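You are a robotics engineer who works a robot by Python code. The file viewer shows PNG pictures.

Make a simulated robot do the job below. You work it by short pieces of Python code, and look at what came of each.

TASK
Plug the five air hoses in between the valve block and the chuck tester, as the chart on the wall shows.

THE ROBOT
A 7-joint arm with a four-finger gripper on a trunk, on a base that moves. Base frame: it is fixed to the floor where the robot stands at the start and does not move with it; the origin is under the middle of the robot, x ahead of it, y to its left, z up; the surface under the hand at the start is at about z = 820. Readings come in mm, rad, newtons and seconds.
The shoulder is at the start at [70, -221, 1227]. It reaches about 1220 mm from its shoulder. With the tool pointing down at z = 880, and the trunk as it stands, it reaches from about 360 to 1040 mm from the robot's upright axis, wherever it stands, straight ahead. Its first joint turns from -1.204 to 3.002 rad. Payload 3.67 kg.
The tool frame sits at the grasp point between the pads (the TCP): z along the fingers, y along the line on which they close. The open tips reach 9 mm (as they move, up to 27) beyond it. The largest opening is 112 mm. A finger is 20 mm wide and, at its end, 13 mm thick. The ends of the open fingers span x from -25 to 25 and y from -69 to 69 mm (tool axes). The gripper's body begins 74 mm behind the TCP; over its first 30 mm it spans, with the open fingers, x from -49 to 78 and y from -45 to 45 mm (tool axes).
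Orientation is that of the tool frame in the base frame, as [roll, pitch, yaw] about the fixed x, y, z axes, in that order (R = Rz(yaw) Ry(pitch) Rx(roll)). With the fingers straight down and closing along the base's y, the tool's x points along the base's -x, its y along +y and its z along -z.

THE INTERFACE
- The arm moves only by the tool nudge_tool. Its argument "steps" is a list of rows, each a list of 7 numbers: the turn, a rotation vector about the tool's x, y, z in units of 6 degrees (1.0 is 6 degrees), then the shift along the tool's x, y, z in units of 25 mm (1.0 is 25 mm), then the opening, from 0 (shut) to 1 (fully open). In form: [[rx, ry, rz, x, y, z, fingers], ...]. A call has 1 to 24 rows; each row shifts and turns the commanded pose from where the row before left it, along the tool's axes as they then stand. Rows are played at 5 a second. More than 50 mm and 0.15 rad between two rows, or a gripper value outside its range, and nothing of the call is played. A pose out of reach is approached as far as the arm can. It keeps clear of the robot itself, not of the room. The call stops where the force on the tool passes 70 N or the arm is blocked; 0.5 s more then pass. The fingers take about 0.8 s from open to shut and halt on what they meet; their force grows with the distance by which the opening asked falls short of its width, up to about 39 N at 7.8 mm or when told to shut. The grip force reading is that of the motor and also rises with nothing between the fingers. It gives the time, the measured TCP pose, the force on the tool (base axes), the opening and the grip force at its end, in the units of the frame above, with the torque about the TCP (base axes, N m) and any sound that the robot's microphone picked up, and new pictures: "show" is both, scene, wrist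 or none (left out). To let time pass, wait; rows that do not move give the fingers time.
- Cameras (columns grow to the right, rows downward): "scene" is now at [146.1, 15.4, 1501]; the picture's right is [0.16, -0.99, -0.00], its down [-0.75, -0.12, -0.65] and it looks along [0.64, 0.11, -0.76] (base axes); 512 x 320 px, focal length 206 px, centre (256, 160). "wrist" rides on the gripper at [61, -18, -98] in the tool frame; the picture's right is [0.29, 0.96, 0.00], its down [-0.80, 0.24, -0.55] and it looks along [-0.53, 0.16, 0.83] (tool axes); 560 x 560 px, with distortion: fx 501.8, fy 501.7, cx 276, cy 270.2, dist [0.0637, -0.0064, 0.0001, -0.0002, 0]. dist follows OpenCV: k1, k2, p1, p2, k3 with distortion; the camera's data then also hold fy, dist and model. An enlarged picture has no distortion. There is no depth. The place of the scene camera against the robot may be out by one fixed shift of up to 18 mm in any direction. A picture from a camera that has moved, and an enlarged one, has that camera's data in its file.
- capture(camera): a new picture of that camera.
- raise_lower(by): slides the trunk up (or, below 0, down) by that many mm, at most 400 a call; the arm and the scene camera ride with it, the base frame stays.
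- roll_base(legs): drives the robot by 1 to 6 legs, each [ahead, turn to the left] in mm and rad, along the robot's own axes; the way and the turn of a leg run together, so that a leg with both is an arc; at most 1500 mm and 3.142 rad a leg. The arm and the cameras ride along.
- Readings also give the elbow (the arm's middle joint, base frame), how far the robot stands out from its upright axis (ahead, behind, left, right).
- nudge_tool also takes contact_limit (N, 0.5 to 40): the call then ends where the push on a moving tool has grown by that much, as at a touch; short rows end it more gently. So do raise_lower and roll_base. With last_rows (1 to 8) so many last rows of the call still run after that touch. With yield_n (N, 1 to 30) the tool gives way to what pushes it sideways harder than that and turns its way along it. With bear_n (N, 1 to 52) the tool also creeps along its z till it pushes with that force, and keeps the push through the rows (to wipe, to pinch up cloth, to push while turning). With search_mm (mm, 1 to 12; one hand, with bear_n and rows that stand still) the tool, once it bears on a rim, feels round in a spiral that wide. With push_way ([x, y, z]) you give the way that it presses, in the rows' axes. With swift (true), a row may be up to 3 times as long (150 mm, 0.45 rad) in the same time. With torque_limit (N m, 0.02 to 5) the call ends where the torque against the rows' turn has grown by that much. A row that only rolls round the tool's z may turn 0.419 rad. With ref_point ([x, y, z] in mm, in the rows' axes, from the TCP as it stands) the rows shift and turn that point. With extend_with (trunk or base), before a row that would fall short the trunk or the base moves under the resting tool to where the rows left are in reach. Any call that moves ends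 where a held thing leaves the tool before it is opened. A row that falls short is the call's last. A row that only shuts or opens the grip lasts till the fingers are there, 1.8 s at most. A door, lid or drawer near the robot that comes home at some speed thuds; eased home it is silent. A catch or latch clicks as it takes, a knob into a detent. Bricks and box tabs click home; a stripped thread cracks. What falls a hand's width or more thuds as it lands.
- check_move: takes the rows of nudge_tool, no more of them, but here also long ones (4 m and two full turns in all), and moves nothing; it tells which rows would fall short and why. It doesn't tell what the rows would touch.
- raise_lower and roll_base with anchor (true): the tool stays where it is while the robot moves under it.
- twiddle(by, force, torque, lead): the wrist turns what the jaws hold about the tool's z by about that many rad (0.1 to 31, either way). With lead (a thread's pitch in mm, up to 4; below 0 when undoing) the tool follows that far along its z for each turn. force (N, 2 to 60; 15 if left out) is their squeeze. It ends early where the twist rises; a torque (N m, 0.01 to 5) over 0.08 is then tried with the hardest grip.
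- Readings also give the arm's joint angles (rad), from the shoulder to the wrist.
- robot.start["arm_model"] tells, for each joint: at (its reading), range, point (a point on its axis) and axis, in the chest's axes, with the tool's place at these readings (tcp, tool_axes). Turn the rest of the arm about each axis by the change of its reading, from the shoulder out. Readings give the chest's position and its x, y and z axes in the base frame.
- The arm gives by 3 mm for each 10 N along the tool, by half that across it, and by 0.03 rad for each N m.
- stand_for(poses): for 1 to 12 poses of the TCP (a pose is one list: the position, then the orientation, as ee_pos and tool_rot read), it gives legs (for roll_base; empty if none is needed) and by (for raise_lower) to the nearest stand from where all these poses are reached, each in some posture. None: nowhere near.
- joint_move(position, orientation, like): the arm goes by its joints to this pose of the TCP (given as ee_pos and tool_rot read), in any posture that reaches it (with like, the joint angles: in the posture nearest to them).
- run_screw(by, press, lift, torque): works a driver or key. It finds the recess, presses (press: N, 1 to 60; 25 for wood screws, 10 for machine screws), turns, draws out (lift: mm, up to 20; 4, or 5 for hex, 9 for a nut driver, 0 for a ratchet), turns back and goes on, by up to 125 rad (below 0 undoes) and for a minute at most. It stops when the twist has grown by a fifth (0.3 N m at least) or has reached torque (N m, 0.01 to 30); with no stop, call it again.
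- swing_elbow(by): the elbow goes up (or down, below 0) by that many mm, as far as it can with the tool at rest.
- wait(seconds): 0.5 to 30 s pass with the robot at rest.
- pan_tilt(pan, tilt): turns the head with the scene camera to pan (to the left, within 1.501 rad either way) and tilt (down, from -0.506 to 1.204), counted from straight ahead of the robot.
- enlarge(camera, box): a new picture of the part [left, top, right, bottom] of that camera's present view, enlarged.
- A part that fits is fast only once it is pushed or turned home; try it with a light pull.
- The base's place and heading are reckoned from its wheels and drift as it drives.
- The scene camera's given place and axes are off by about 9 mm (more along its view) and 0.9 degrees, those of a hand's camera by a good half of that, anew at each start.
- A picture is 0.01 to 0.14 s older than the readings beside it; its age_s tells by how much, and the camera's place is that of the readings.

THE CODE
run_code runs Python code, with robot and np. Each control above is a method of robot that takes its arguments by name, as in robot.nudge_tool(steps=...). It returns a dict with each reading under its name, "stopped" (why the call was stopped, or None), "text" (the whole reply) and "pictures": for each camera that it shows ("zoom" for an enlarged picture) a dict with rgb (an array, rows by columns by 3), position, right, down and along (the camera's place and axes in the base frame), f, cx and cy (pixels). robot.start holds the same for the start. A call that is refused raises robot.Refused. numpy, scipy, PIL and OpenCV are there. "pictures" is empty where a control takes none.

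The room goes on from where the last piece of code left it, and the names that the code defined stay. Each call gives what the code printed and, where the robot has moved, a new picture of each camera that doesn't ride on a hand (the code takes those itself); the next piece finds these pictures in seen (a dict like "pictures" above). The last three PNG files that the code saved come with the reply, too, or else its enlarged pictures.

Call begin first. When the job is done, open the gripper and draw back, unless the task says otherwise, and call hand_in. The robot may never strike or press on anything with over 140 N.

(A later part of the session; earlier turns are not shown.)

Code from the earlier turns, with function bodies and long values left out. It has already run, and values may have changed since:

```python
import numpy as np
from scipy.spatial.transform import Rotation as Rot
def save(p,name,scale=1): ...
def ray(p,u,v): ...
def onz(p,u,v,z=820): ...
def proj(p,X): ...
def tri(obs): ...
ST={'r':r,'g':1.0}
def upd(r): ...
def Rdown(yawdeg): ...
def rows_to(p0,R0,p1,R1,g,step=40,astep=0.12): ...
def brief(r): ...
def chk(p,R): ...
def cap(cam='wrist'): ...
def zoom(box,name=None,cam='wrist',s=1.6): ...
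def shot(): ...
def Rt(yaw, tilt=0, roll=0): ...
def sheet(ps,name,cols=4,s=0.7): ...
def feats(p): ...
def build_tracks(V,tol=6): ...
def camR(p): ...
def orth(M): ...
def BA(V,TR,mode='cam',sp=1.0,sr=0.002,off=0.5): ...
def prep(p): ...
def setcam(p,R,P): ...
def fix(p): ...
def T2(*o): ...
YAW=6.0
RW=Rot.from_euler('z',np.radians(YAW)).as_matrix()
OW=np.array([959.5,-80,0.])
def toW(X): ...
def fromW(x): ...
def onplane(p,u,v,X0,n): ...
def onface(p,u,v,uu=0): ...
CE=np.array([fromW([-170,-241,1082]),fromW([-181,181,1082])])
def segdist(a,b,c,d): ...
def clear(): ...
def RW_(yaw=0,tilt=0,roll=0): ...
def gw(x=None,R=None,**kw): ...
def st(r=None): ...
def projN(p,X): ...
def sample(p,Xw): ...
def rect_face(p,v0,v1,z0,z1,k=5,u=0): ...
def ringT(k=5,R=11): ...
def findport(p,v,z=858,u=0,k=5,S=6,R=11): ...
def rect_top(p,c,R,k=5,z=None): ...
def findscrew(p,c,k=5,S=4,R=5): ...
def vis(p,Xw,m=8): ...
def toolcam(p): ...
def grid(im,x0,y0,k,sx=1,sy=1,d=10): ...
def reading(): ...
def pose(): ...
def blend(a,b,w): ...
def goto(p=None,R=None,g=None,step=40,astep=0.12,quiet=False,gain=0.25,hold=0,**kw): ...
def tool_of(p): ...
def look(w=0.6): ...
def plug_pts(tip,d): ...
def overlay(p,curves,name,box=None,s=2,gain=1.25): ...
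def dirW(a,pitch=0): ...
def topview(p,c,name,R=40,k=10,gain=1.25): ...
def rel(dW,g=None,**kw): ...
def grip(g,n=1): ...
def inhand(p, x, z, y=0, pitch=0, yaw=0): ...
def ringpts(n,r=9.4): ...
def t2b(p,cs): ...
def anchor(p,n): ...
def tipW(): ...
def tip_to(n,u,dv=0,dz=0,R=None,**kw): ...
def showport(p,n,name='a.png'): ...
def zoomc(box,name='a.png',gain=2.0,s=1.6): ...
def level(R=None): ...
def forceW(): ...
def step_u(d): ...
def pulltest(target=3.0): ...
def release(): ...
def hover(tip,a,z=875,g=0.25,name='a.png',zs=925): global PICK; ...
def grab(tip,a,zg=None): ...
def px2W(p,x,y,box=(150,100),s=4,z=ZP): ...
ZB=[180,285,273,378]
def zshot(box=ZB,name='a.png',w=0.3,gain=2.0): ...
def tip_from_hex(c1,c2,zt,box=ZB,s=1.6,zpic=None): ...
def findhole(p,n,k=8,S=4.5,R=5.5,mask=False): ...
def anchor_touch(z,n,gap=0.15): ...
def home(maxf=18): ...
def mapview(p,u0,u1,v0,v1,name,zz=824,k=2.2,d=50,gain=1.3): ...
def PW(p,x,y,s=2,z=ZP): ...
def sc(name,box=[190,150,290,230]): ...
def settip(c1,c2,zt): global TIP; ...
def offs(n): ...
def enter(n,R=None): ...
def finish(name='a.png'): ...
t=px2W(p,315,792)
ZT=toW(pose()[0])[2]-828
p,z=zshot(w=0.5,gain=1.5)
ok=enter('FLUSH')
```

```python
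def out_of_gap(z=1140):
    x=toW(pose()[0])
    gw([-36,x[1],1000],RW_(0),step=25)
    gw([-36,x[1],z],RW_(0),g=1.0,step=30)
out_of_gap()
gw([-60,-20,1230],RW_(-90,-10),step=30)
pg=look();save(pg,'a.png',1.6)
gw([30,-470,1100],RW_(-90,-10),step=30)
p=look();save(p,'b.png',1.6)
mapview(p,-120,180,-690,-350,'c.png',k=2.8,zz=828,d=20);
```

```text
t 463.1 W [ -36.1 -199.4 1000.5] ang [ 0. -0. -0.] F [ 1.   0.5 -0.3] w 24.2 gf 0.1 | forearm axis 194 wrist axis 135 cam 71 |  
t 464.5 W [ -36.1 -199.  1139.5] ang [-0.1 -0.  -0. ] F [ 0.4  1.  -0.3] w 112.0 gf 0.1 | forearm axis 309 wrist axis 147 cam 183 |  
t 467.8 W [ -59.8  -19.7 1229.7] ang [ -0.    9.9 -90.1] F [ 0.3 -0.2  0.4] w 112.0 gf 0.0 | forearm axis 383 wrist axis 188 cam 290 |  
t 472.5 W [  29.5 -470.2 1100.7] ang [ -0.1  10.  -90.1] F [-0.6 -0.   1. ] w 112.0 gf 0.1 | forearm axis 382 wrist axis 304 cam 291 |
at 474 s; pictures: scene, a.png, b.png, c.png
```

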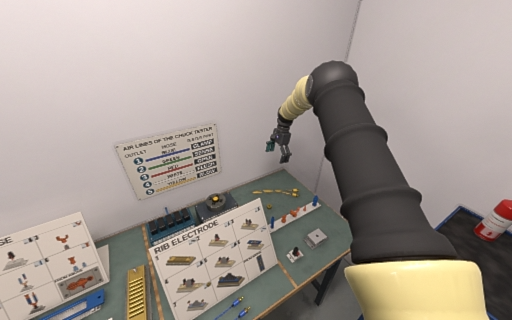

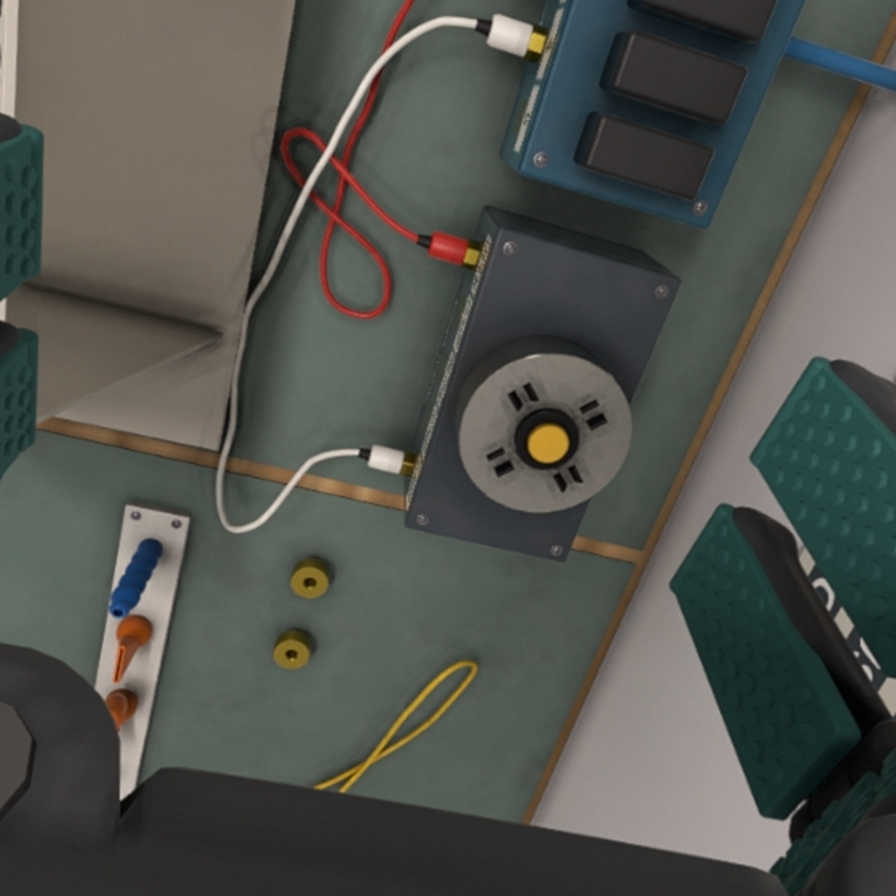

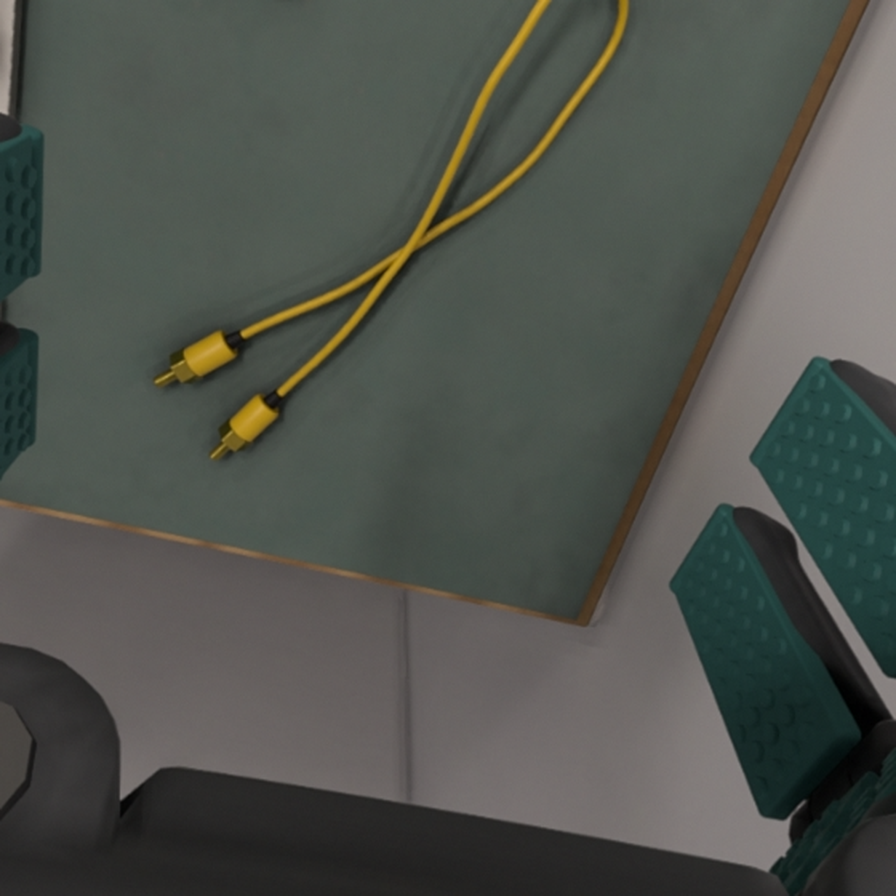

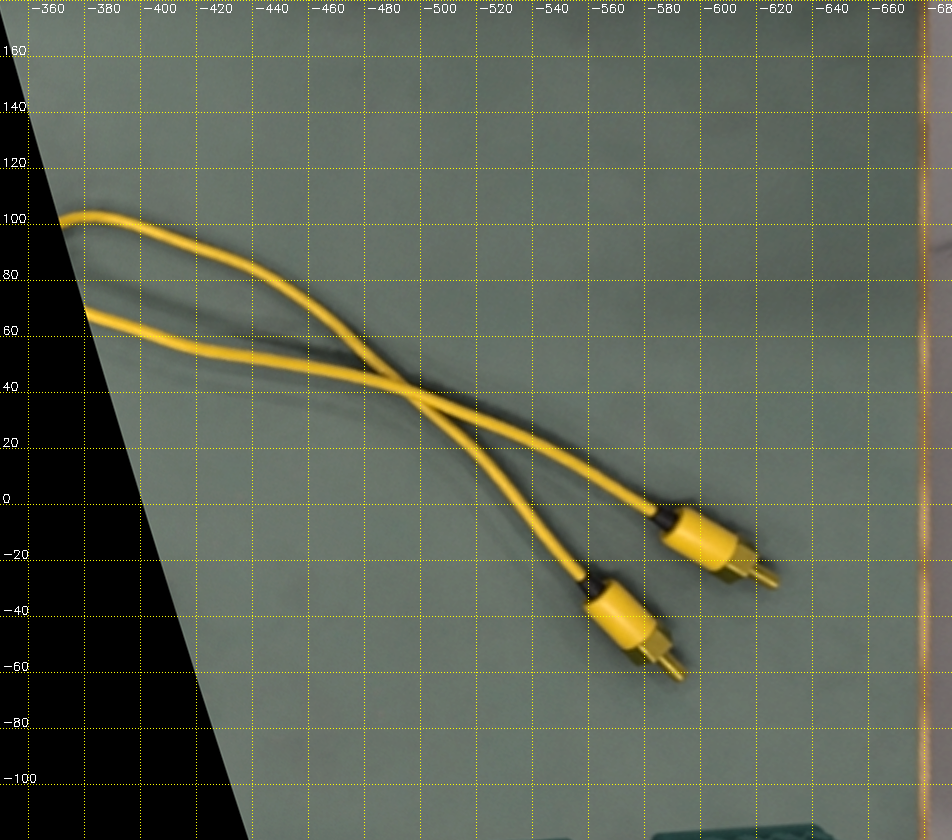

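```python
upd(robot.pan_tilt(pan=0.1,tilt=0.85))
gw([0,-400,1220],RW_(-90,-10),step=35)
chk(fromW([-370,300,1220]),RW_(-90,-10))
gw([-370,330,1220],RW_(-90,-10),step=40)
print(ST['r']['text'])
pf=look();save(pf,'a.png',1.6)
gw([-370,520,1150],RW_(-90,-10),step=35)
pf2=look();save(pf2,'b.png',1.6)
```

```text
t 476.4 W [  -0.4 -399.3 1220.8] ang [  0.1  10.1 -90. ] F [ 0.6  0.9 -0.4] w 112.0 gf 0.0 | forearm axis 440 wrist axis 270 cam 322 |  
every row is in reach
t 482.8 W [-373.   326.8 1214.4] ang [  0.2  10.3 -89.7] F [0.2 0.3 0.9] w 112.0 gf 0.2 | forearm axis 413 wrist axis 275 cam 388 |  
t: 482.8
ee_pos: [554.4, 206.0, 1214.4]
tool_rot: [3.138, -0.18, 1.68]
force: [0.2, 0.3, 0.9]
ft_torque: [-0.03, -0.02, 0.03]
grip_width: 112.0
grasp_force: 0.2
joint angles: [2.693, -0.209, 0.85, 2.182, -0.188, -0.391, 2.47]
elbow: [442.4, -86.5, 1827.1]
joints allow a turn about the tool's z of: [0.349, -6.283]
trunk travel left (down, up): [-832.0, 8.0]
robot x, y, heading: [135.3, 0.4, -0.002]
stands out: [501.0, 280.0, 300.0, 302.0]
chest position: [132.3, 0.0, 1381.9]
chest axes: [[1.0, 0.0001, -0.0005], [-0.0001, 1.0, 0.0005], [0.0005, -0.0005, 1.0]]
head pan, tilt: [0.099, 0.848]
  >> out of reach, approached as far as the arm can: row 3 (row 3: the arm would meet the robot's body; short by 7.0 mm and 0.0 rad)
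t 486.4 W [-371.1  414.6 1187.2] ang [  0.1  10.  -89.7] F [ 0.1  0.3 -1.4] w 112.0 gf 0.0 | forearm axis 423 wrist axis 319 cam 423 |
at 487 s; pictures: scene, a.png, b.png
```

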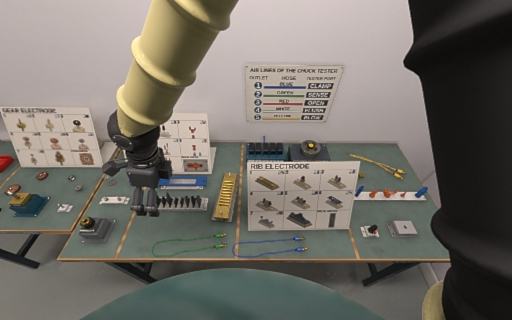

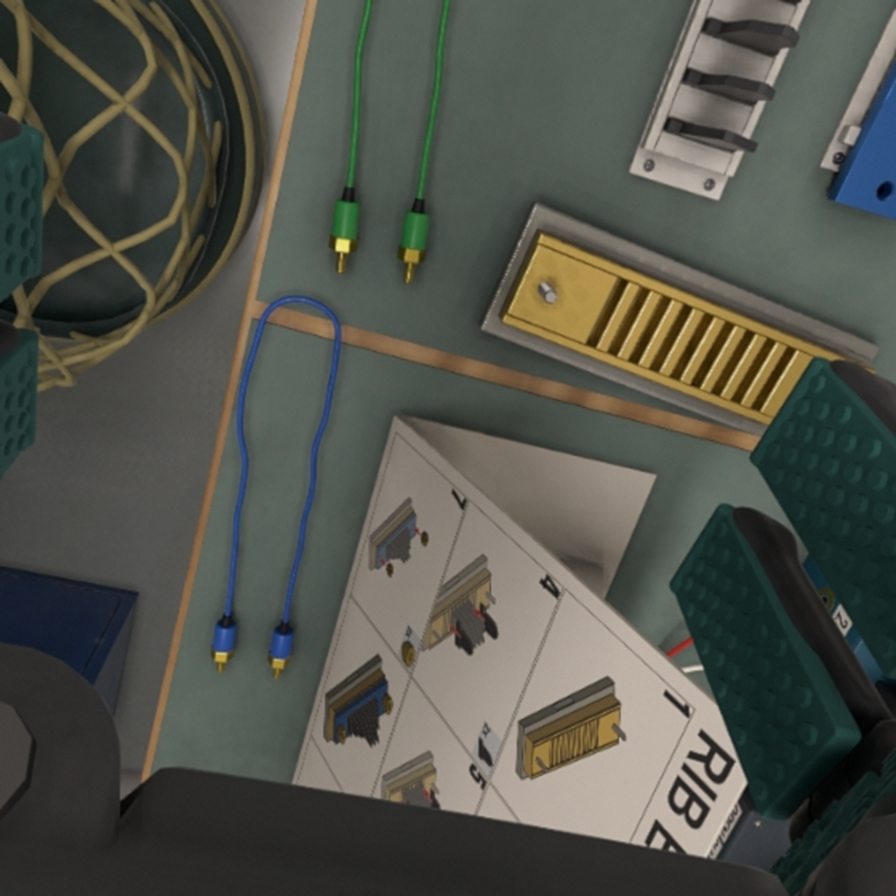

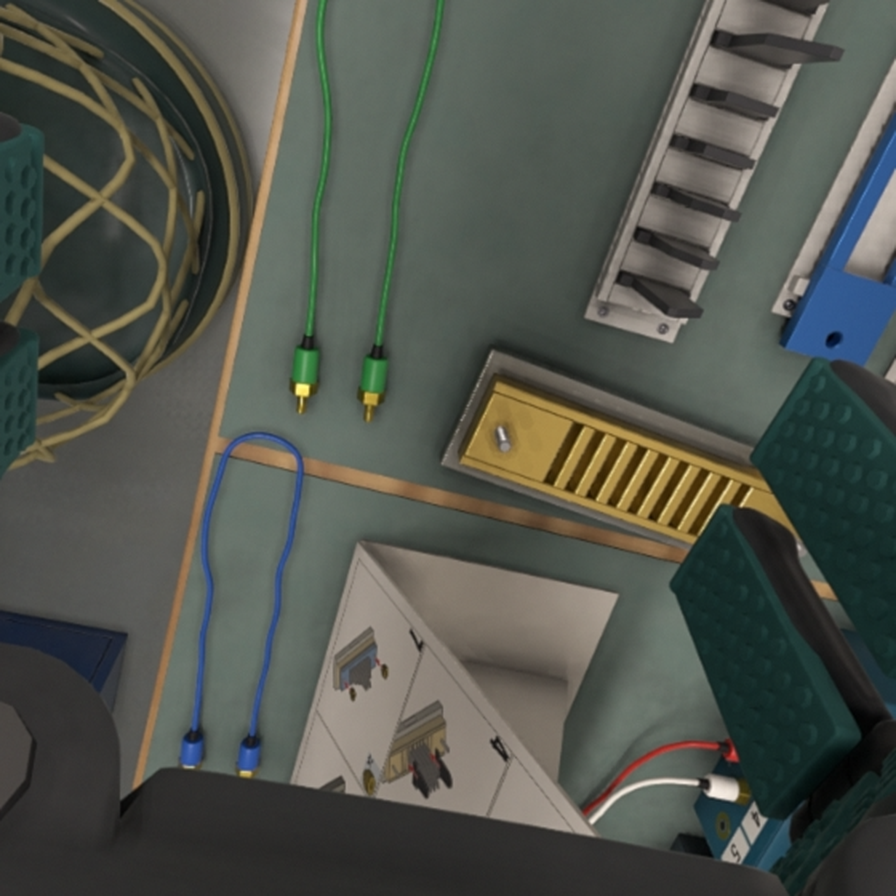

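```python
PL={}
for n,(pp,t,b) in dict(Gr=(pf,(340,271),(349,189)),Gl=(pf,(408,280),(420,200)),Gr2=(pf2,(301,411),(309,338)),Gl2=(pf2,(368,420),(379,347)),Br=(pf,(219,669),(229,616)),Bl=(pf,(276,677),(287,623))).items():
    T=PW(pp,*t,1.6);Bq=PW(pp,*b,1.6);a_=np.degrees(np.arctan2(*(T-Bq)[1::-1]));PL[n]=(T,a_);print(n,T,Bq,a_,np.linalg.norm(T-Bq))
def chkpath(pts):
    p0,R0=pose();rows=[]
    for x,R in pts:
        rows+=rows_to(p0,R0,fromW(x),R,ST['g'],200,0.6);p0,R0=fromW(x),R
    print(len(rows),robot.check_move(steps=rows)['text'])
for n in ('Gr','Gl','Br','Bl'):
    T,a_=PL[n];c=T-43.3*dirW(a_)
    chkpath([([-372,330,1180],RW_(a_)),([c[0],c[1],1100],RW_(a_)),([c[0],c[1],850],RW_(a_))])
T,a_=PL['Gr'];c=T-43.3*dirW(a_)
chkpath([([c[0],c[1],1100],RW_(a_)),([c[0],c[1],1480],RW_(a_))])
chkpath([([c[0],c[1],1100],RW_(a_)),([-330,300,1500],RW_(-60))])
chkpath([([c[0],c[1],1100],RW_(a_)),([-330,300,1720],RW_(-60))])
```

```text
Gr [-388.134  259.385  828.   ] [-394.535  307.893  828.   ] -82.48353076233413 48.92790143739263
Gl [-346.395  265.637  828.   ] [-352.564  313.802  828.   ] -82.70215031739625 48.557532452514764
Gr2 [-388.52   259.225  828.   ] [-394.462  306.959  828.   ] -82.90449876976547 48.10186675764156
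Gl2 [-346.747  264.392  828.   ] [-352.619  312.968  828.   ] -83.10810888348612 48.929848841820494
Br [-402.018  -59.353  828.   ] [-404.28   -10.279  828.   ] -87.36096596408471 49.1265834882283
Bl [-359.279  -57.158  828.   ] [-362.264   -6.503  828.   ] -86.62755477066632 50.742419196543004
4 would fall short: row 2, 3, 4 (row 2: the arm would meet the robot's body; short by 21.0 mm and 0.0 rad; another posture of the arm reaches the last pose; with extend_with the robot looks for a place from which the rows are in reach)
4 would fall short: row 3, 4 (row 3: the arm would meet the robot's body; short by 94.0 mm and 0.0 rad; another posture of the arm reaches the last pose; with extend_with the robot looks for a place from which the rows are in reach)
5 would fall short: row 3 (row 3: joint 4 at its end (1 is at the shoulder); short by 35.0 mm and 0.0 rad; another posture of the arm reaches the last pose; with extend_with the robot looks for a place from which the rows are in reach)
5 every row is in reach
3 would fall short: row 1 (row 1: the arm would meet the robot's body; short by 60.0 mm and 0.087 rad; another posture of the arm reaches the last pose; with extend_with the robot looks for a place from which the rows are in reach)
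4 would fall short: row 1 (row 1: the arm would meet the robot's body; short by 60.0 mm and 0.087 rad; another posture of the arm reaches the last pose; with extend_with the robot looks for a place from which the rows are in reach)
5 would fall short: row 1 (row 1: the arm would meet the robot's body; short by 60.0 mm and 0.087 rad; another posture of the arm reaches the last pose; with extend_with the robot looks for a place from which the rows are in reach)
at 487 s; pictures: scene
```

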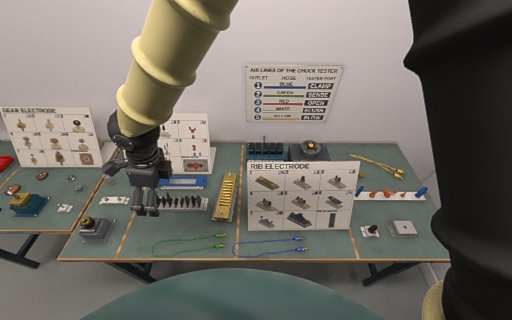

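```python
gw([-300,200,1230],RW_(-45),step=35)
def P6(x,R): return [*map(float,fromW(x)),*map(float,Rot.from_matrix(R).as_euler('xyz'))]
T,a_=PL['Gr'];c=T-43.3*dirW(a_)
ps=[P6([c[0],c[1],850],RW_(a_)),P6([c[0],c[1],1520],RW_(a_)),P6([60,230,1520],RW_(-90)),P6([-30,168,880],RW_(0)),P6([-30,-164,880],RW_(0)),P6([60,260,850],RW_(30))]
print(robot.stand_for(poses=ps)['text'])
print(ST['r']['text'])
```

```text
t 489.9 W [-300.8  199.8 1230.9] ang [  0.    0.  -45.1] F [ 0.1 -0.1  0.2] w 112.0 gf 0.0 | forearm axis 389 wrist axis 192 cam 327 |  
legs: [[0.0, 0.464], [167.7, 0.0], [0.0, -0.464]]
by: 0.0
t: 489.9
ee_pos: [637.2, 86.5, 1233.5]
tool_rot: [3.14, -0.002, 2.457]
force: [0.1, -0.1, 0.2]
ft_torque: [0.02, 0.02, -0.02]
grip_width: 112.0
grasp_force: 0.0
joint angles: [2.431, 0.161, 0.902, 2.159, -0.915, -0.833, 2.117]
elbow: [556.2, -274.9, 1759.6]
joints allow a turn about the tool's z of: [1.745, -5.411]
trunk travel left (down, up): [-832.0, 8.0]
robot x, y, heading: [135.3, 0.4, -0.002]
stands out: [570.0, 280.0, 300.0, 370.0]
chest position: [132.5, 0.1, 1382.7]
chest axes: [[1.0, -0.0002, -0.0001], [0.0002, 1.0, -0.0002], [0.0001, 0.0002, 1.0]]
head pan, tilt: [0.099, 0.848]
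at 490 s; pictures: scene
```

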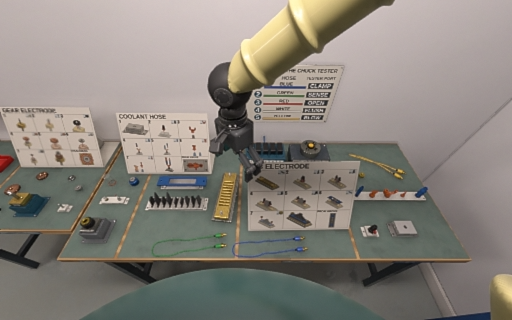

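```python
r=upd(robot.swing_elbow(by=-120));ST['est']=reading();print(r['elbow'],r['joint angles'],r['stopped'])
for n in ('Gr','Gl'):
    T,a_=PL[n];c=T-43.3*dirW(a_)
    chkpath([([c[0],c[1],1150],RW_(a_)),([c[0],c[1],850],RW_(a_))])
    chkpath([([c[0],c[1],1150],RW_(a_)),([c[0],c[1],850],RW_(a_)),([c[0]+20,c[1],1200],RW_(a_)),([-330,260,1500],RW_(-70)),([20,230,1490],RW_(-90))])
```

```text
[634.3, -357.8, 1639.9] [2.135, 0.328, 1.185, 2.159, -1.197, -1.143, 2.328] None
4 would fall short: row 3, 4 (row 3: the arm would meet the robot's body; short by 119.0 mm and 0.0 rad; another posture of the arm reaches the last pose; with extend_with the robot looks for a place from which the rows are in reach)
10 would fall short: row 3, 4, 5, 6 (row 3: the arm would meet the robot's body; short by 119.0 mm and 0.0 rad; another posture of the arm reaches the last pose; with extend_with the robot looks for a place from which the rows are in reach)
4 would fall short: row 3, 4 (row 3: the arm would meet the robot's body; short by 68.0 mm and 0.0 rad; another posture of the arm reaches the last pose; with extend_with the robot looks for a place from which the rows are in reach)
10 would fall short: row 3, 4, 5 (row 3: the arm would meet the robot's body; short by 68.0 mm and 0.0 rad; another posture of the arm reaches the last pose; with extend_with the robot looks for a place from which the rows are in reach)
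at 491 s; pictures: scene
```

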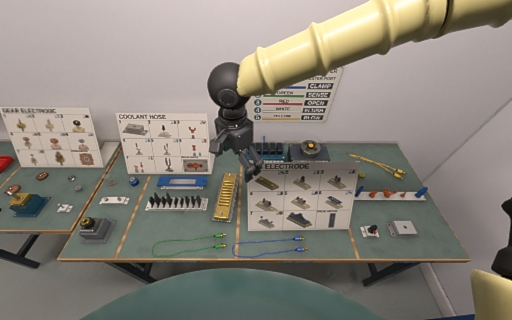

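```python
r=upd(robot.roll_base(legs=[[0,0.45]]));ST['est']=reading();print(r['text'])
upd(robot.pan_tilt(pan=-0.35,tilt=0.8))
for n in ('Gr','Gl'):
    T,a_=PL[n];c=T-43.3*dirW(a_)
    chkpath([([c[0],c[1],1150],RW_(a_)),([c[0],c[1],850],RW_(a_)),([c[0]+20,c[1],1200],RW_(a_)),([-350,260,1500],RW_(-70)),([40,230,1500],RW_(-90)),([-50,0,1100],RW_(-90)),([-50,-164,880],RW_(0))])
for n in ('Br','Bl'):
    T,a_=PL[n];c=T-43.3*dirW(a_)
    chkpath([([c[0],c[1],1200],RW_(a_)),([c[0],c[1],850],RW_(a_)),([c[0],c[1],1200],RW_(a_)),([-370,0,1500],RW_(-90)),([-350,230,1500],RW_(-90)),([40,230,1500],RW_(-90))])
```

```text
t: 493.4
ee_pos: [547.6, 300.5, 1233.0]
tool_rot: [-3.142, 0.0, 2.915]
force: [0.2, -0.3, -0.6]
ft_torque: [0.01, 0.01, -0.03]
grip_width: 112.0
grasp_force: 0.0
joint angles: [2.136, 0.328, 1.182, 2.161, -1.197, -1.14, 2.327]
elbow: [743.1, -99.3, 1639.7]
trunk travel left (down, up): [-832.0, 8.0]
robot x, y, heading: [133.8, 5.1, 0.455]
stands out: [597.0, 280.0, 300.0, 443.0]
chest position: [134.6, 0.9, 1383.8]
chest axes: [[0.8973, 0.4413, -0.0004], [-0.4413, 0.8973, -0.0001], [0.0003, 0.0003, 1.0]]
head pan, tilt: [0.099, 0.848]
16 would fall short: row 3, 4, 5 (row 3: the arm would meet the robot's body; short by 73.0 mm and 0.0 rad; another posture of the arm reaches the last pose; with extend_with the robot looks for a place from which the rows are in reach)
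16 would fall short: row 3, 4, 5 (row 3: the arm would meet the robot's body; short by 13.0 mm and 0.0 rad; another posture of the arm reaches the last pose; with extend_with the robot looks for a place from which the rows are in reach)
13 would fall short: row 2, 3, 4, 5, 6, 7, 8, 9 (row 2: joint 4 at its end (1 is at the shoulder); short by 102.0 mm and 0.279 rad; another posture of the arm reaches the last pose; with extend_with the robot looks for a place from which the rows are in reach)
13 would fall short: row 2, 3, 4, 5, 6, 7, 8, 9 (row 2: joint 4 at its end (1 is at the shoulder); short by 75.0 mm and 0.209 rad; another posture of the arm reaches the last pose; with extend_with the robot looks for a place from which the rows are in reach)
at 495 s; pictures: scene
```

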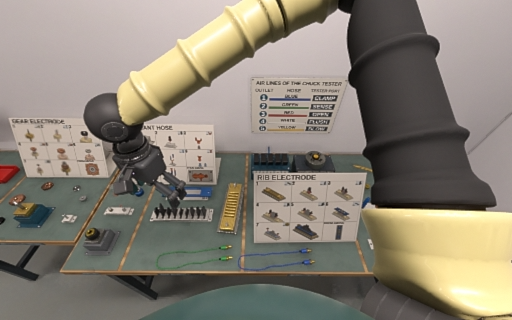

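```python
r=upd(robot.roll_base(legs=[[-140,0]]));ST['est']=reading();print(r['robot x, y, heading'],r['stopped']);st()
for n in ('Gr','Gl'):
    T,a_=PL[n];c=T-43.3*dirW(a_)
    chkpath([([c[0],c[1],1150],RW_(a_)),([c[0],c[1],850],RW_(a_)),([c[0]+20,c[1],1200],RW_(a_)),([-350,260,1500],RW_(-70)),([40,230,1500],RW_(-90)),([-50,0,1100],RW_(-90)),([-50,-164,880],RW_(0))])
for n in ('Br','Bl'):
    T,a_=PL[n];c=T-43.3*dirW(a_)
    chkpath([([c[0],c[1],1200],RW_(a_)),([c[0],c[1],850],RW_(a_)),([c[0],c[1],1200],RW_(a_)),([-370,0,1500],RW_(-90)),([-350,230,1500],RW_(-90)),([40,230,1500],RW_(-90))])
```

```text
[7.2, -62.5, 0.46] None
t 496.6 W [-499.   372.1 1231.9] ang [  0.   0. -19.] F [ 0.9 -0.4  0.1] w 112.0 gf 0.1 | forearm axis 512 wrist axis 400 cam 512 |  
16 every row is in reach
16 every row is in reach
13 every row is in reach
13 every row is in reach
at 497 s; pictures: scene
```

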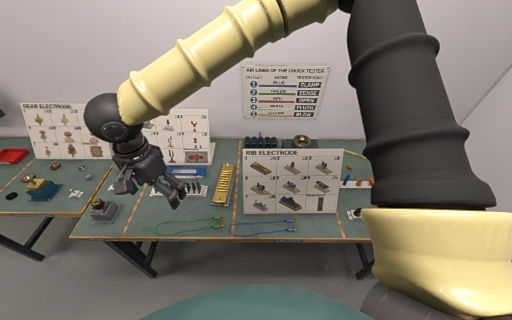

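```python
SCR={'vsFL':[8,184.25,906],'vsFR':[8,8.25,906],'vsBR':[98.5,8.25,906],'vsBL':[98.5,184.25,906],'tsFL':[8.2,-39.55,901],'tsFR':[8.2,-215.7,901],'tsBL':[98.4,-39.55,901],'tsBR':[98.4,-215.7,901]}
gw([-300,250,1230],RW_(-45),step=35)
LV=[]
for x,R in [([0,150,1200],RW_(-90,-10)),([-20,-20,1200],RW_(-90,-10)),([-20,-100,1180],RW_(0,-12)),([-20,70,1180],RW_(0,-12)),([-20,280,1200],RW_(0,-12))]:
    gw(x,R,step=35);ST['est']=None;LV.append(look())
obs=[]
for i,p in enumerate(LV):
    for n,c in SCR.items():
        if vis(p,c,15):
            X,s=findscrew(p,np.array(c,float),S=9)
            print(i,n,(X-c).round(1),round(s,2))
            if s>0.7: obs.append((np.array(c[:2]),X[:2]))
save(LV[-1],'a.png',1.6)
mapview(LV[-1],-150,220,100,450,'b.png',k=2.5,zz=822,d=50);
```

```text
t 498.5 W [-299.2  249.6 1230.3] ang [ -0.   0. -45.] F [-0.2 -0.3  1. ] w 112.0 gf 0.1 | forearm axis 394 wrist axis 202 cam 338 |  
t 501.5 W [  -0.2  149.9 1199.2] ang [  0.   10.  -89.9] F [-0.4  0.4  0.2] w 112.0 gf 0.1 | forearm axis 375 wrist axis 215 cam 291 |  
t 504.7 W [ -20.8  -19.2 1200.8] ang [ -0.1  10.  -90.1] F [ 0.5 -0.6  0.9] w 112.0 gf 0.0 | forearm axis 365 wrist axis 195 cam 280 |  
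t 509.7 W [ -19.8 -100.2 1179.5] ang [ 0.  11.9 -0. ] F [ 0.1  0.6 -0.2] w 112.0 gf 0.0 | forearm axis 349 wrist axis 182 cam 249 |  
t 512.1 W [ -20.9   70.4 1180.6] ang [-0.  12.   0.1] F [0.8 0.8 0.1] w 112.0 gf 0.1 | forearm axis 358 wrist axis 186 cam 251 |  
t 515.4 W [ -18.9  279.9 1199.1] ang [-0.  12.1 -0. ] F [-0.7  0.3  0.4] w 112.0 gf 0.1 | forearm axis 373 wrist axis 223 cam 282 |  
0 vsFL [-1.2  2.8  0. ] 0.85
0 vsFR [0.  2.8 0. ] 0.84
0 vsBR [0.6 3.  0. ] 0.88
0 vsBL [-0.4  3.6  0. ] 0.85
0 tsFL [0.2 2.8 0. ] 0.82
0 tsFR [1.4 1.8 0. ] 0.8
0 tsBL [0.6 2.8 0. ] 0.8
0 tsBR [1.4 2.4 0. ] 0.85
1 vsFR [0.2 3.4 0. ] 0.89
1 vsBR [0.2 3.6 0. ] 0.87
1 tsFL [0.2 3.4 0. ] 0.85
1 tsFR [1.4 4.  0. ] 0.8
1 tsBL [0.2 3.8 0. ] 0.85
1 tsBR [1.4 3.  0. ] 0.88
2 vsFR [0.  1.6 0. ] 0.91
2 vsBR [1.  2.4 0. ] 0.87
2 tsFL [-0.2  1.6  0. ] 0.87
2 tsFR [0.8 2.4 0. ] 0.81
2 tsBL [0.2 2.  0. ] 0.8
2 tsBR [1.4 2.  0. ] 0.81
3 vsFL [-1.  2.  0.] 0.87
3 vsFR [-0.2  2.   0. ] 0.87
3 vsBR [0.6 2.  0. ] 0.87
3 vsBL [-0.8  3.   0. ] 0.78
3 tsFL [-0.2  2.   0. ] 0.85
3 tsBL [0.6 2.2 0. ] 0.8
4 vsFL [-0.4  3.   0. ] 0.91
4 vsBL [-0.2  3.2  0. ] 0.84
at 516 s; pictures: scene, a.png, b.png
```

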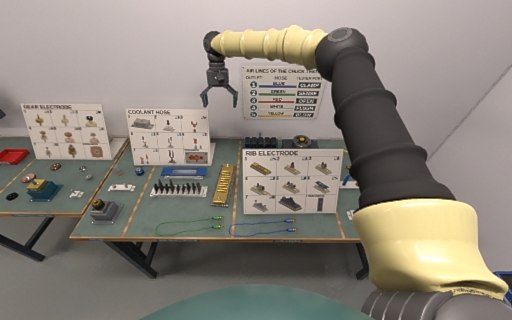

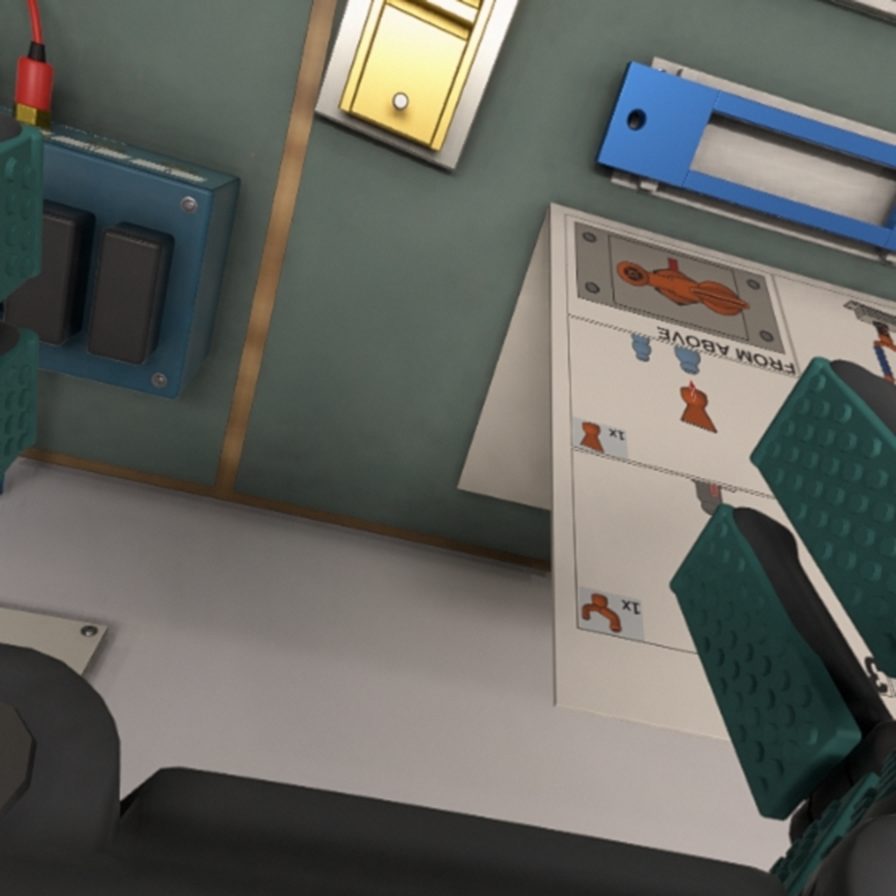

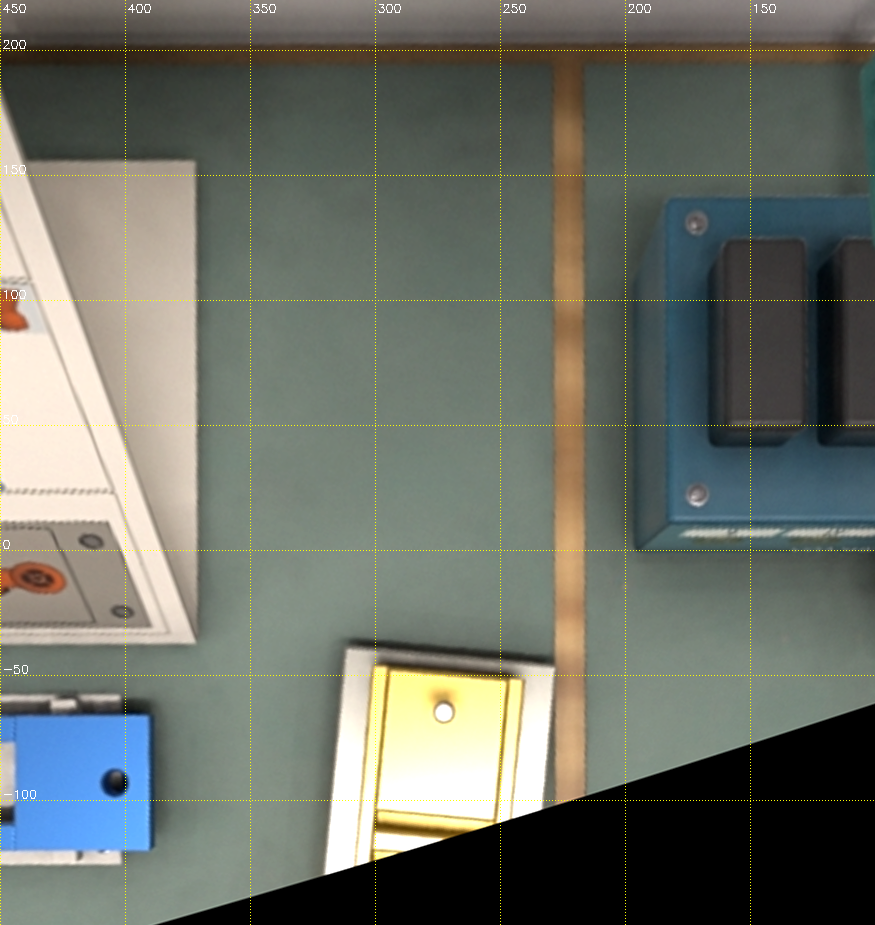

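```python
def refit(obs):
    global RW,OW,YAW,CE
    a=np.array([o[0] for o in obs]);b=np.array([o[1] for o in obs]);ac=a-a.mean(0);bc=b-b.mean(0)
    th=np.arctan2(np.sum(ac[:,0]*bc[:,1]-ac[:,1]*bc[:,0]),np.sum(ac*bc))
    R2=np.array([[np.cos(th),-np.sin(th)],[np.sin(th),np.cos(th)]]);t=b.mean(0)-R2@a.mean(0)
    print(np.degrees(th),t,np.std(a@R2.T+t-b,0))
    OW=OW+RW@np.array([*t,0]);YAW+=np.degrees(th);RW=Rot.from_euler('z',np.radians(YAW)).as_matrix()
    CE=np.array([fromW([-170,-241,1082]),fromW([-181,181,1082])])
refit(obs)
T,a_=PL['Gr'];c=T-43.3*dirW(a_)
gw([-200,280,1220],RW_(-45),step=35)
gw([c[0],c[1],1180],RW_(a_),step=35)
gw([c[0],c[1],1000],RW_(a_),g=0.25,step=30)
p=hover(T[:2],a_)
save(p,'w.png',1.6)
```

```text
0.2613556321060619 [0.208 2.421] [0.345 0.671]
t 519.0 W [-200.6  280.4 1220.4] ang [  0.1   0.  -45. ] F [-0.2  0.7  0.8] w 112.0 gf 0.1 | forearm axis 373 wrist axis 171 cam 300 |  
t 520.9 W [-393.3  301.7 1179.6] ang [ -0.   -0.  -82.4] F [ 0.5 -1.3 -0.5] w 112.0 gf 0.1 | forearm axis 401 wrist axis 263 cam 374 |  
t 523.4 W [-394.   302.4  999.6] ang [  0.1   0.  -82.5] F [0.5 0.7 1. ] w 28.6 gf 0.1 | forearm axis 282 wrist axis 245 cam 310 |  
t 524.7 W [-394.3  302.3  925. ] ang [  0.1   0.  -82.5] F [ 0.2 -0.4  0.8] w 28.6 gf 0.1 | forearm axis 254 wrist axis 245 cam 312 |  
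t 527.2 W [-393.7  301.6  874.6] ang [  0.1   0.  -82.5] F [-0.3  0.7  0.2] w 28.6 gf 0.0 | forearm axis 245 wrist axis 245 cam 321 |  
t 528.3 W [-393.4  301.2  874.4] ang [  0.1   0.  -82.5] F [-0.  -0.1  0.8] w 28.6 gf 0.1 | forearm axis 245 wrist axis 244 cam 321 |
at 528 s; pictures: scene, a.png, w.png
```

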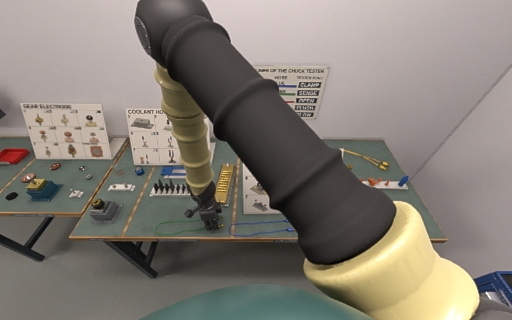

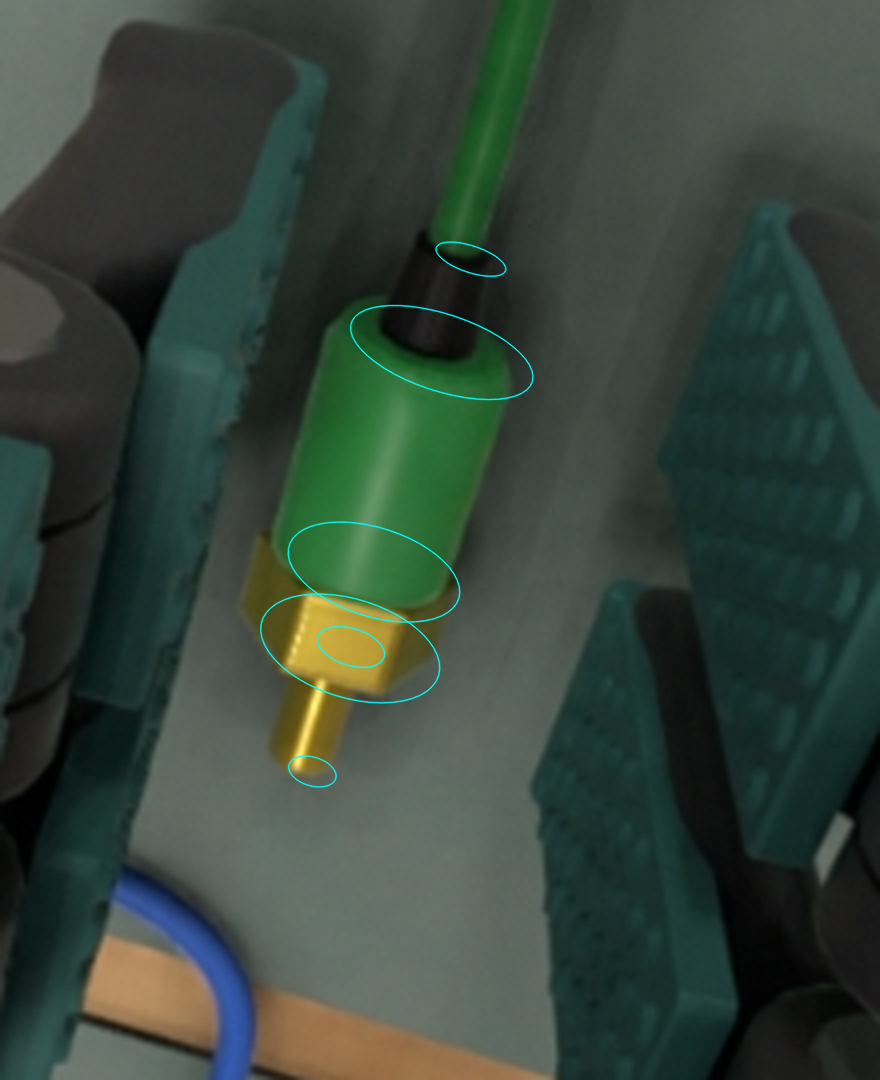

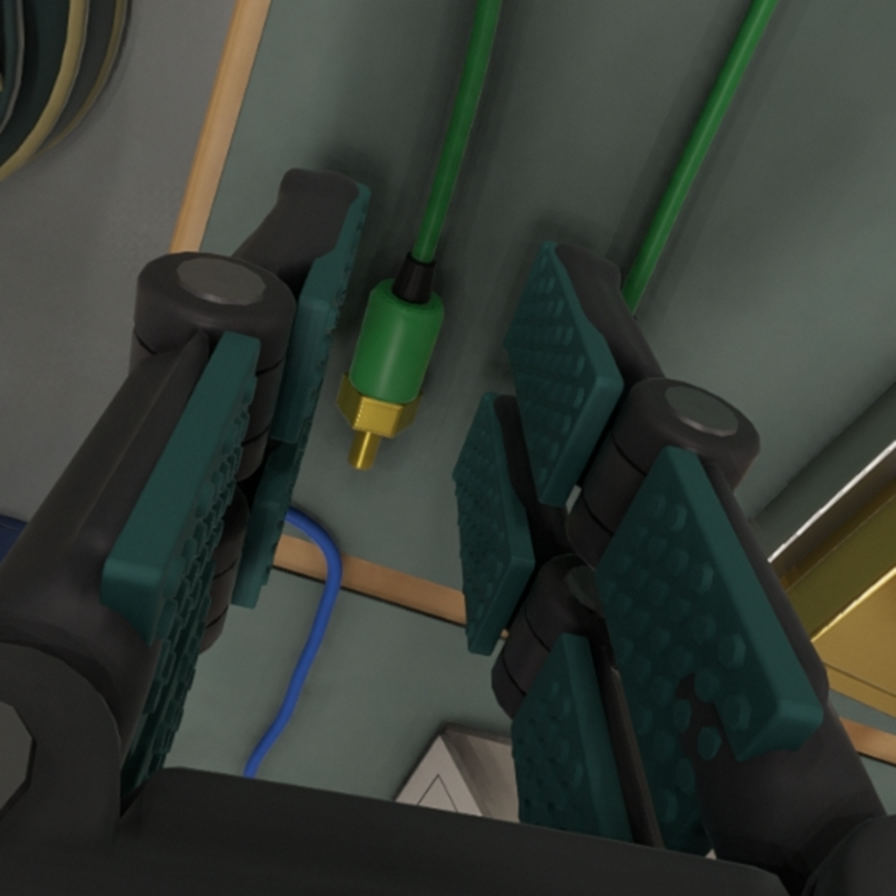

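```python
t=px2W(p,304,760)
grab(t+0.5*dirW(a_),a_)
ZT=toW(pose()[0])[2]-828;print(ZT)
z=zoomc(ZB,'a.png',1.5)
x=toW(pose()[0])
gw([x[0],x[1],900],step=10)
gw([-375,295,1100],step=12)
upd(robot.pan_tilt(pan=0.0,tilt=0.75))
sc('b.png',[150,120,370,257])
gw([-360,285,1280],step=10)
sc('c.png',[150,100,370,237]);
```

```text
t 529.5 W [-394.8  302.7  859.7] ang [  0.1   0.  -82.5] F [-0.3 -0.3 -1.3] w 28.6 gf 0.0 | forearm axis 246 wrist axis 246 cam 328 |  
t 531.2 W [-394.8  302.8  849.3] ang [  0.1   0.  -82.5] F [-0.8  0.4  0. ] w 28.6 gf 0.0 | forearm axis 246 wrist axis 247 cam 331 |  
t 532.2 W [-394.3  303.   848.9] ang [  0.1   0.  -82.6] F [ 0.8 -0.5 -0.2] w 28.6 gf 0.1 | forearm axis 246 wrist axis 246 cam 331 |  
t 532.9 W [-394.3  303.   848.9] ang [  0.1   0.  -82.6] F [-0.2  0.3  0.2] w 17.6 gf 15.3 | forearm axis 246 wrist axis 246 cam 331 |  
t 533.7 W [-394.3  303.   848.9] ang [  0.1   0.  -82.6] F [-0.9 -0.1  0.6] w 17.6 gf 38.7 | forearm axis 246 wrist axis 246 cam 331 |  
20.8716371857397
t 535.4 W [-394.2  303.2  900.3] ang [  0.1  -0.1 -82.6] F [ 0.9 -0.1  0.4] w 17.6 gf 39.3 | forearm axis 249 wrist axis 246 cam 317 |  
t 539.1 W [-375.2  295.4 1100. ] ang [  0.1  -0.2 -82.5] F [-0.5  0.3 -0.8] w 17.6 gf 38.9 | forearm axis 329 wrist axis 226 cam 319 |  
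t 544.5 W [-359.9  285.3 1280.1] ang [  0.1  -0.2 -82.5] F [ 0.   0.2 -0.6] w 17.6 gf 38.9 | forearm axis 468 wrist axis 287 cam 414 |
at 545 s; pictures: scene, a.png, b.png, c.png
```

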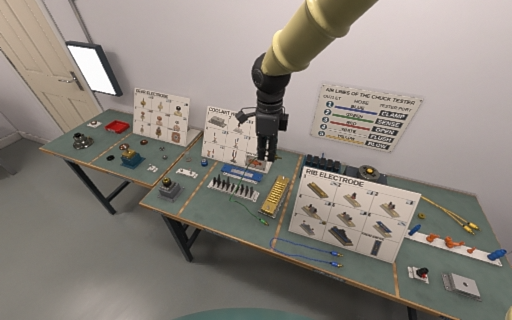

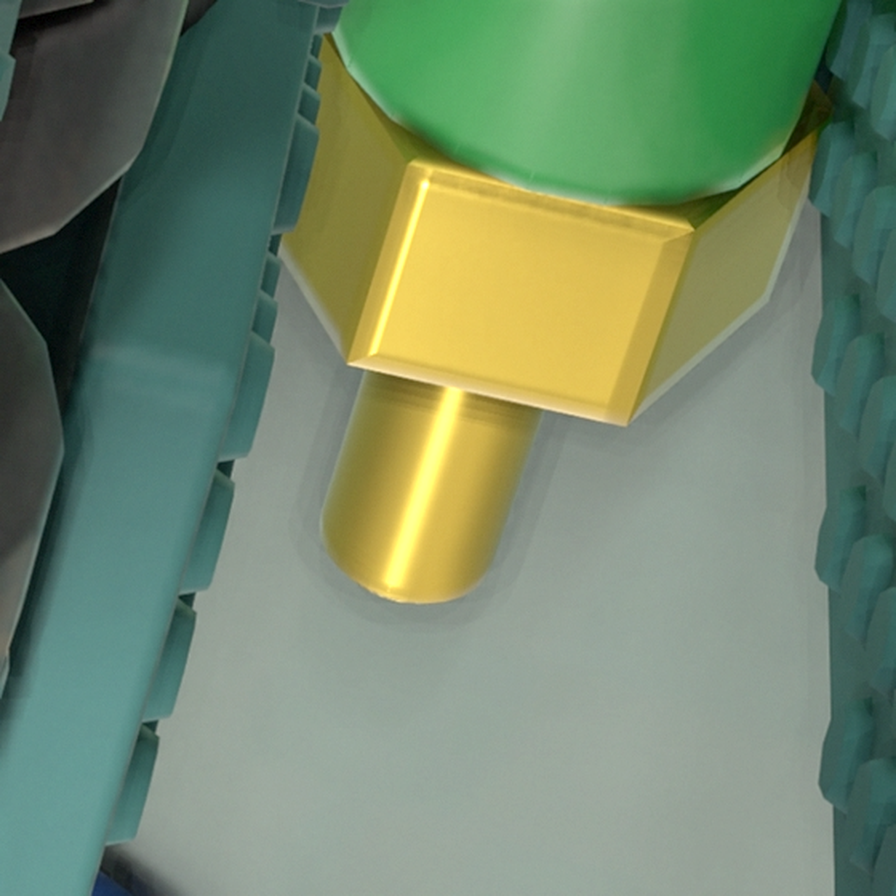

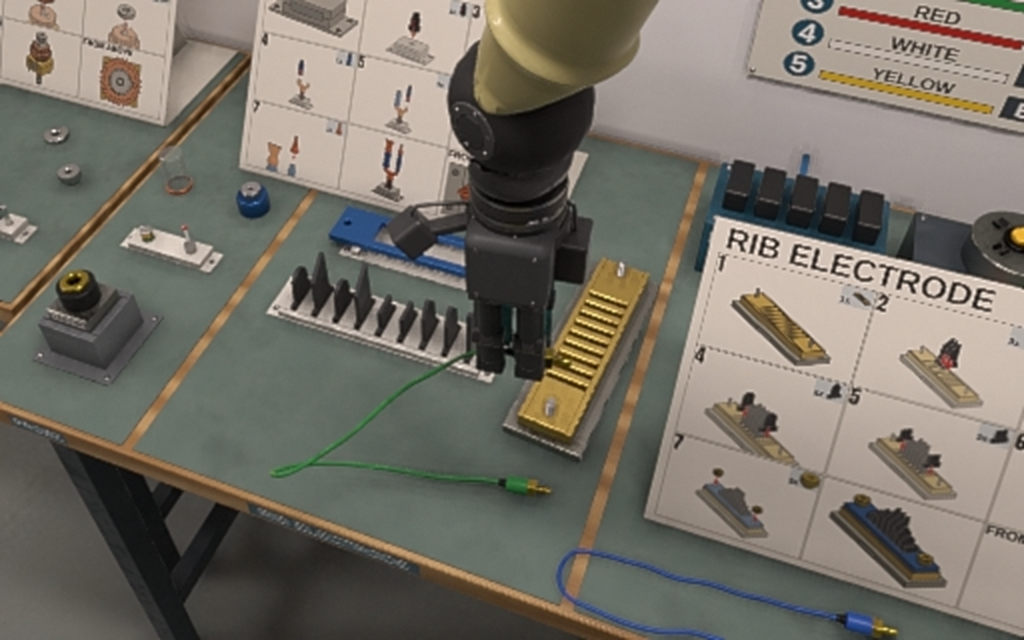

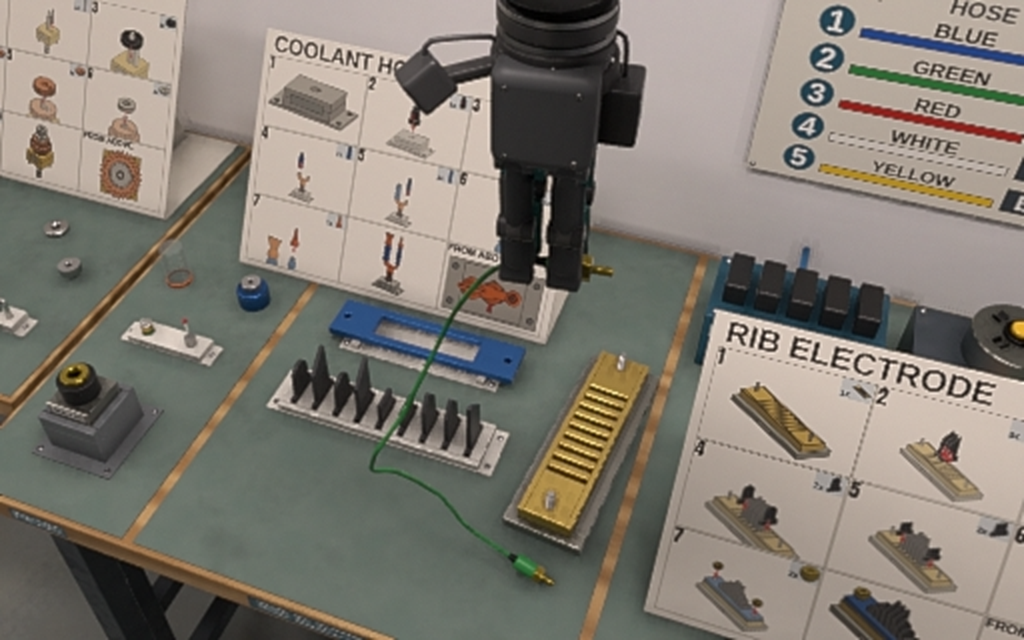

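```python
gw([-360,265,1400],step=8)
gw([-360,250,1530],RW_(-90),step=8)
robot.wait(seconds=3)
sc('c.png',[110,40,430,240]);
```

```text
t 548.2 W [-359.9  265.3 1400.4] ang [  0.1  -0.3 -82.5] F [ 0.4 -0.7 -0.2] w 17.6 gf 38.8 | forearm axis 575 wrist axis 375 cam 505 |  
t 552.7 W [-360.1  250.  1529.7] ang [ -0.1   0.1 -89.9] F [-0.6  0.5 -0.5] w 17.6 gf 38.5 | forearm axis 696 wrist axis 487 cam 614 |
at 556 s; pictures: scene, c.png
```

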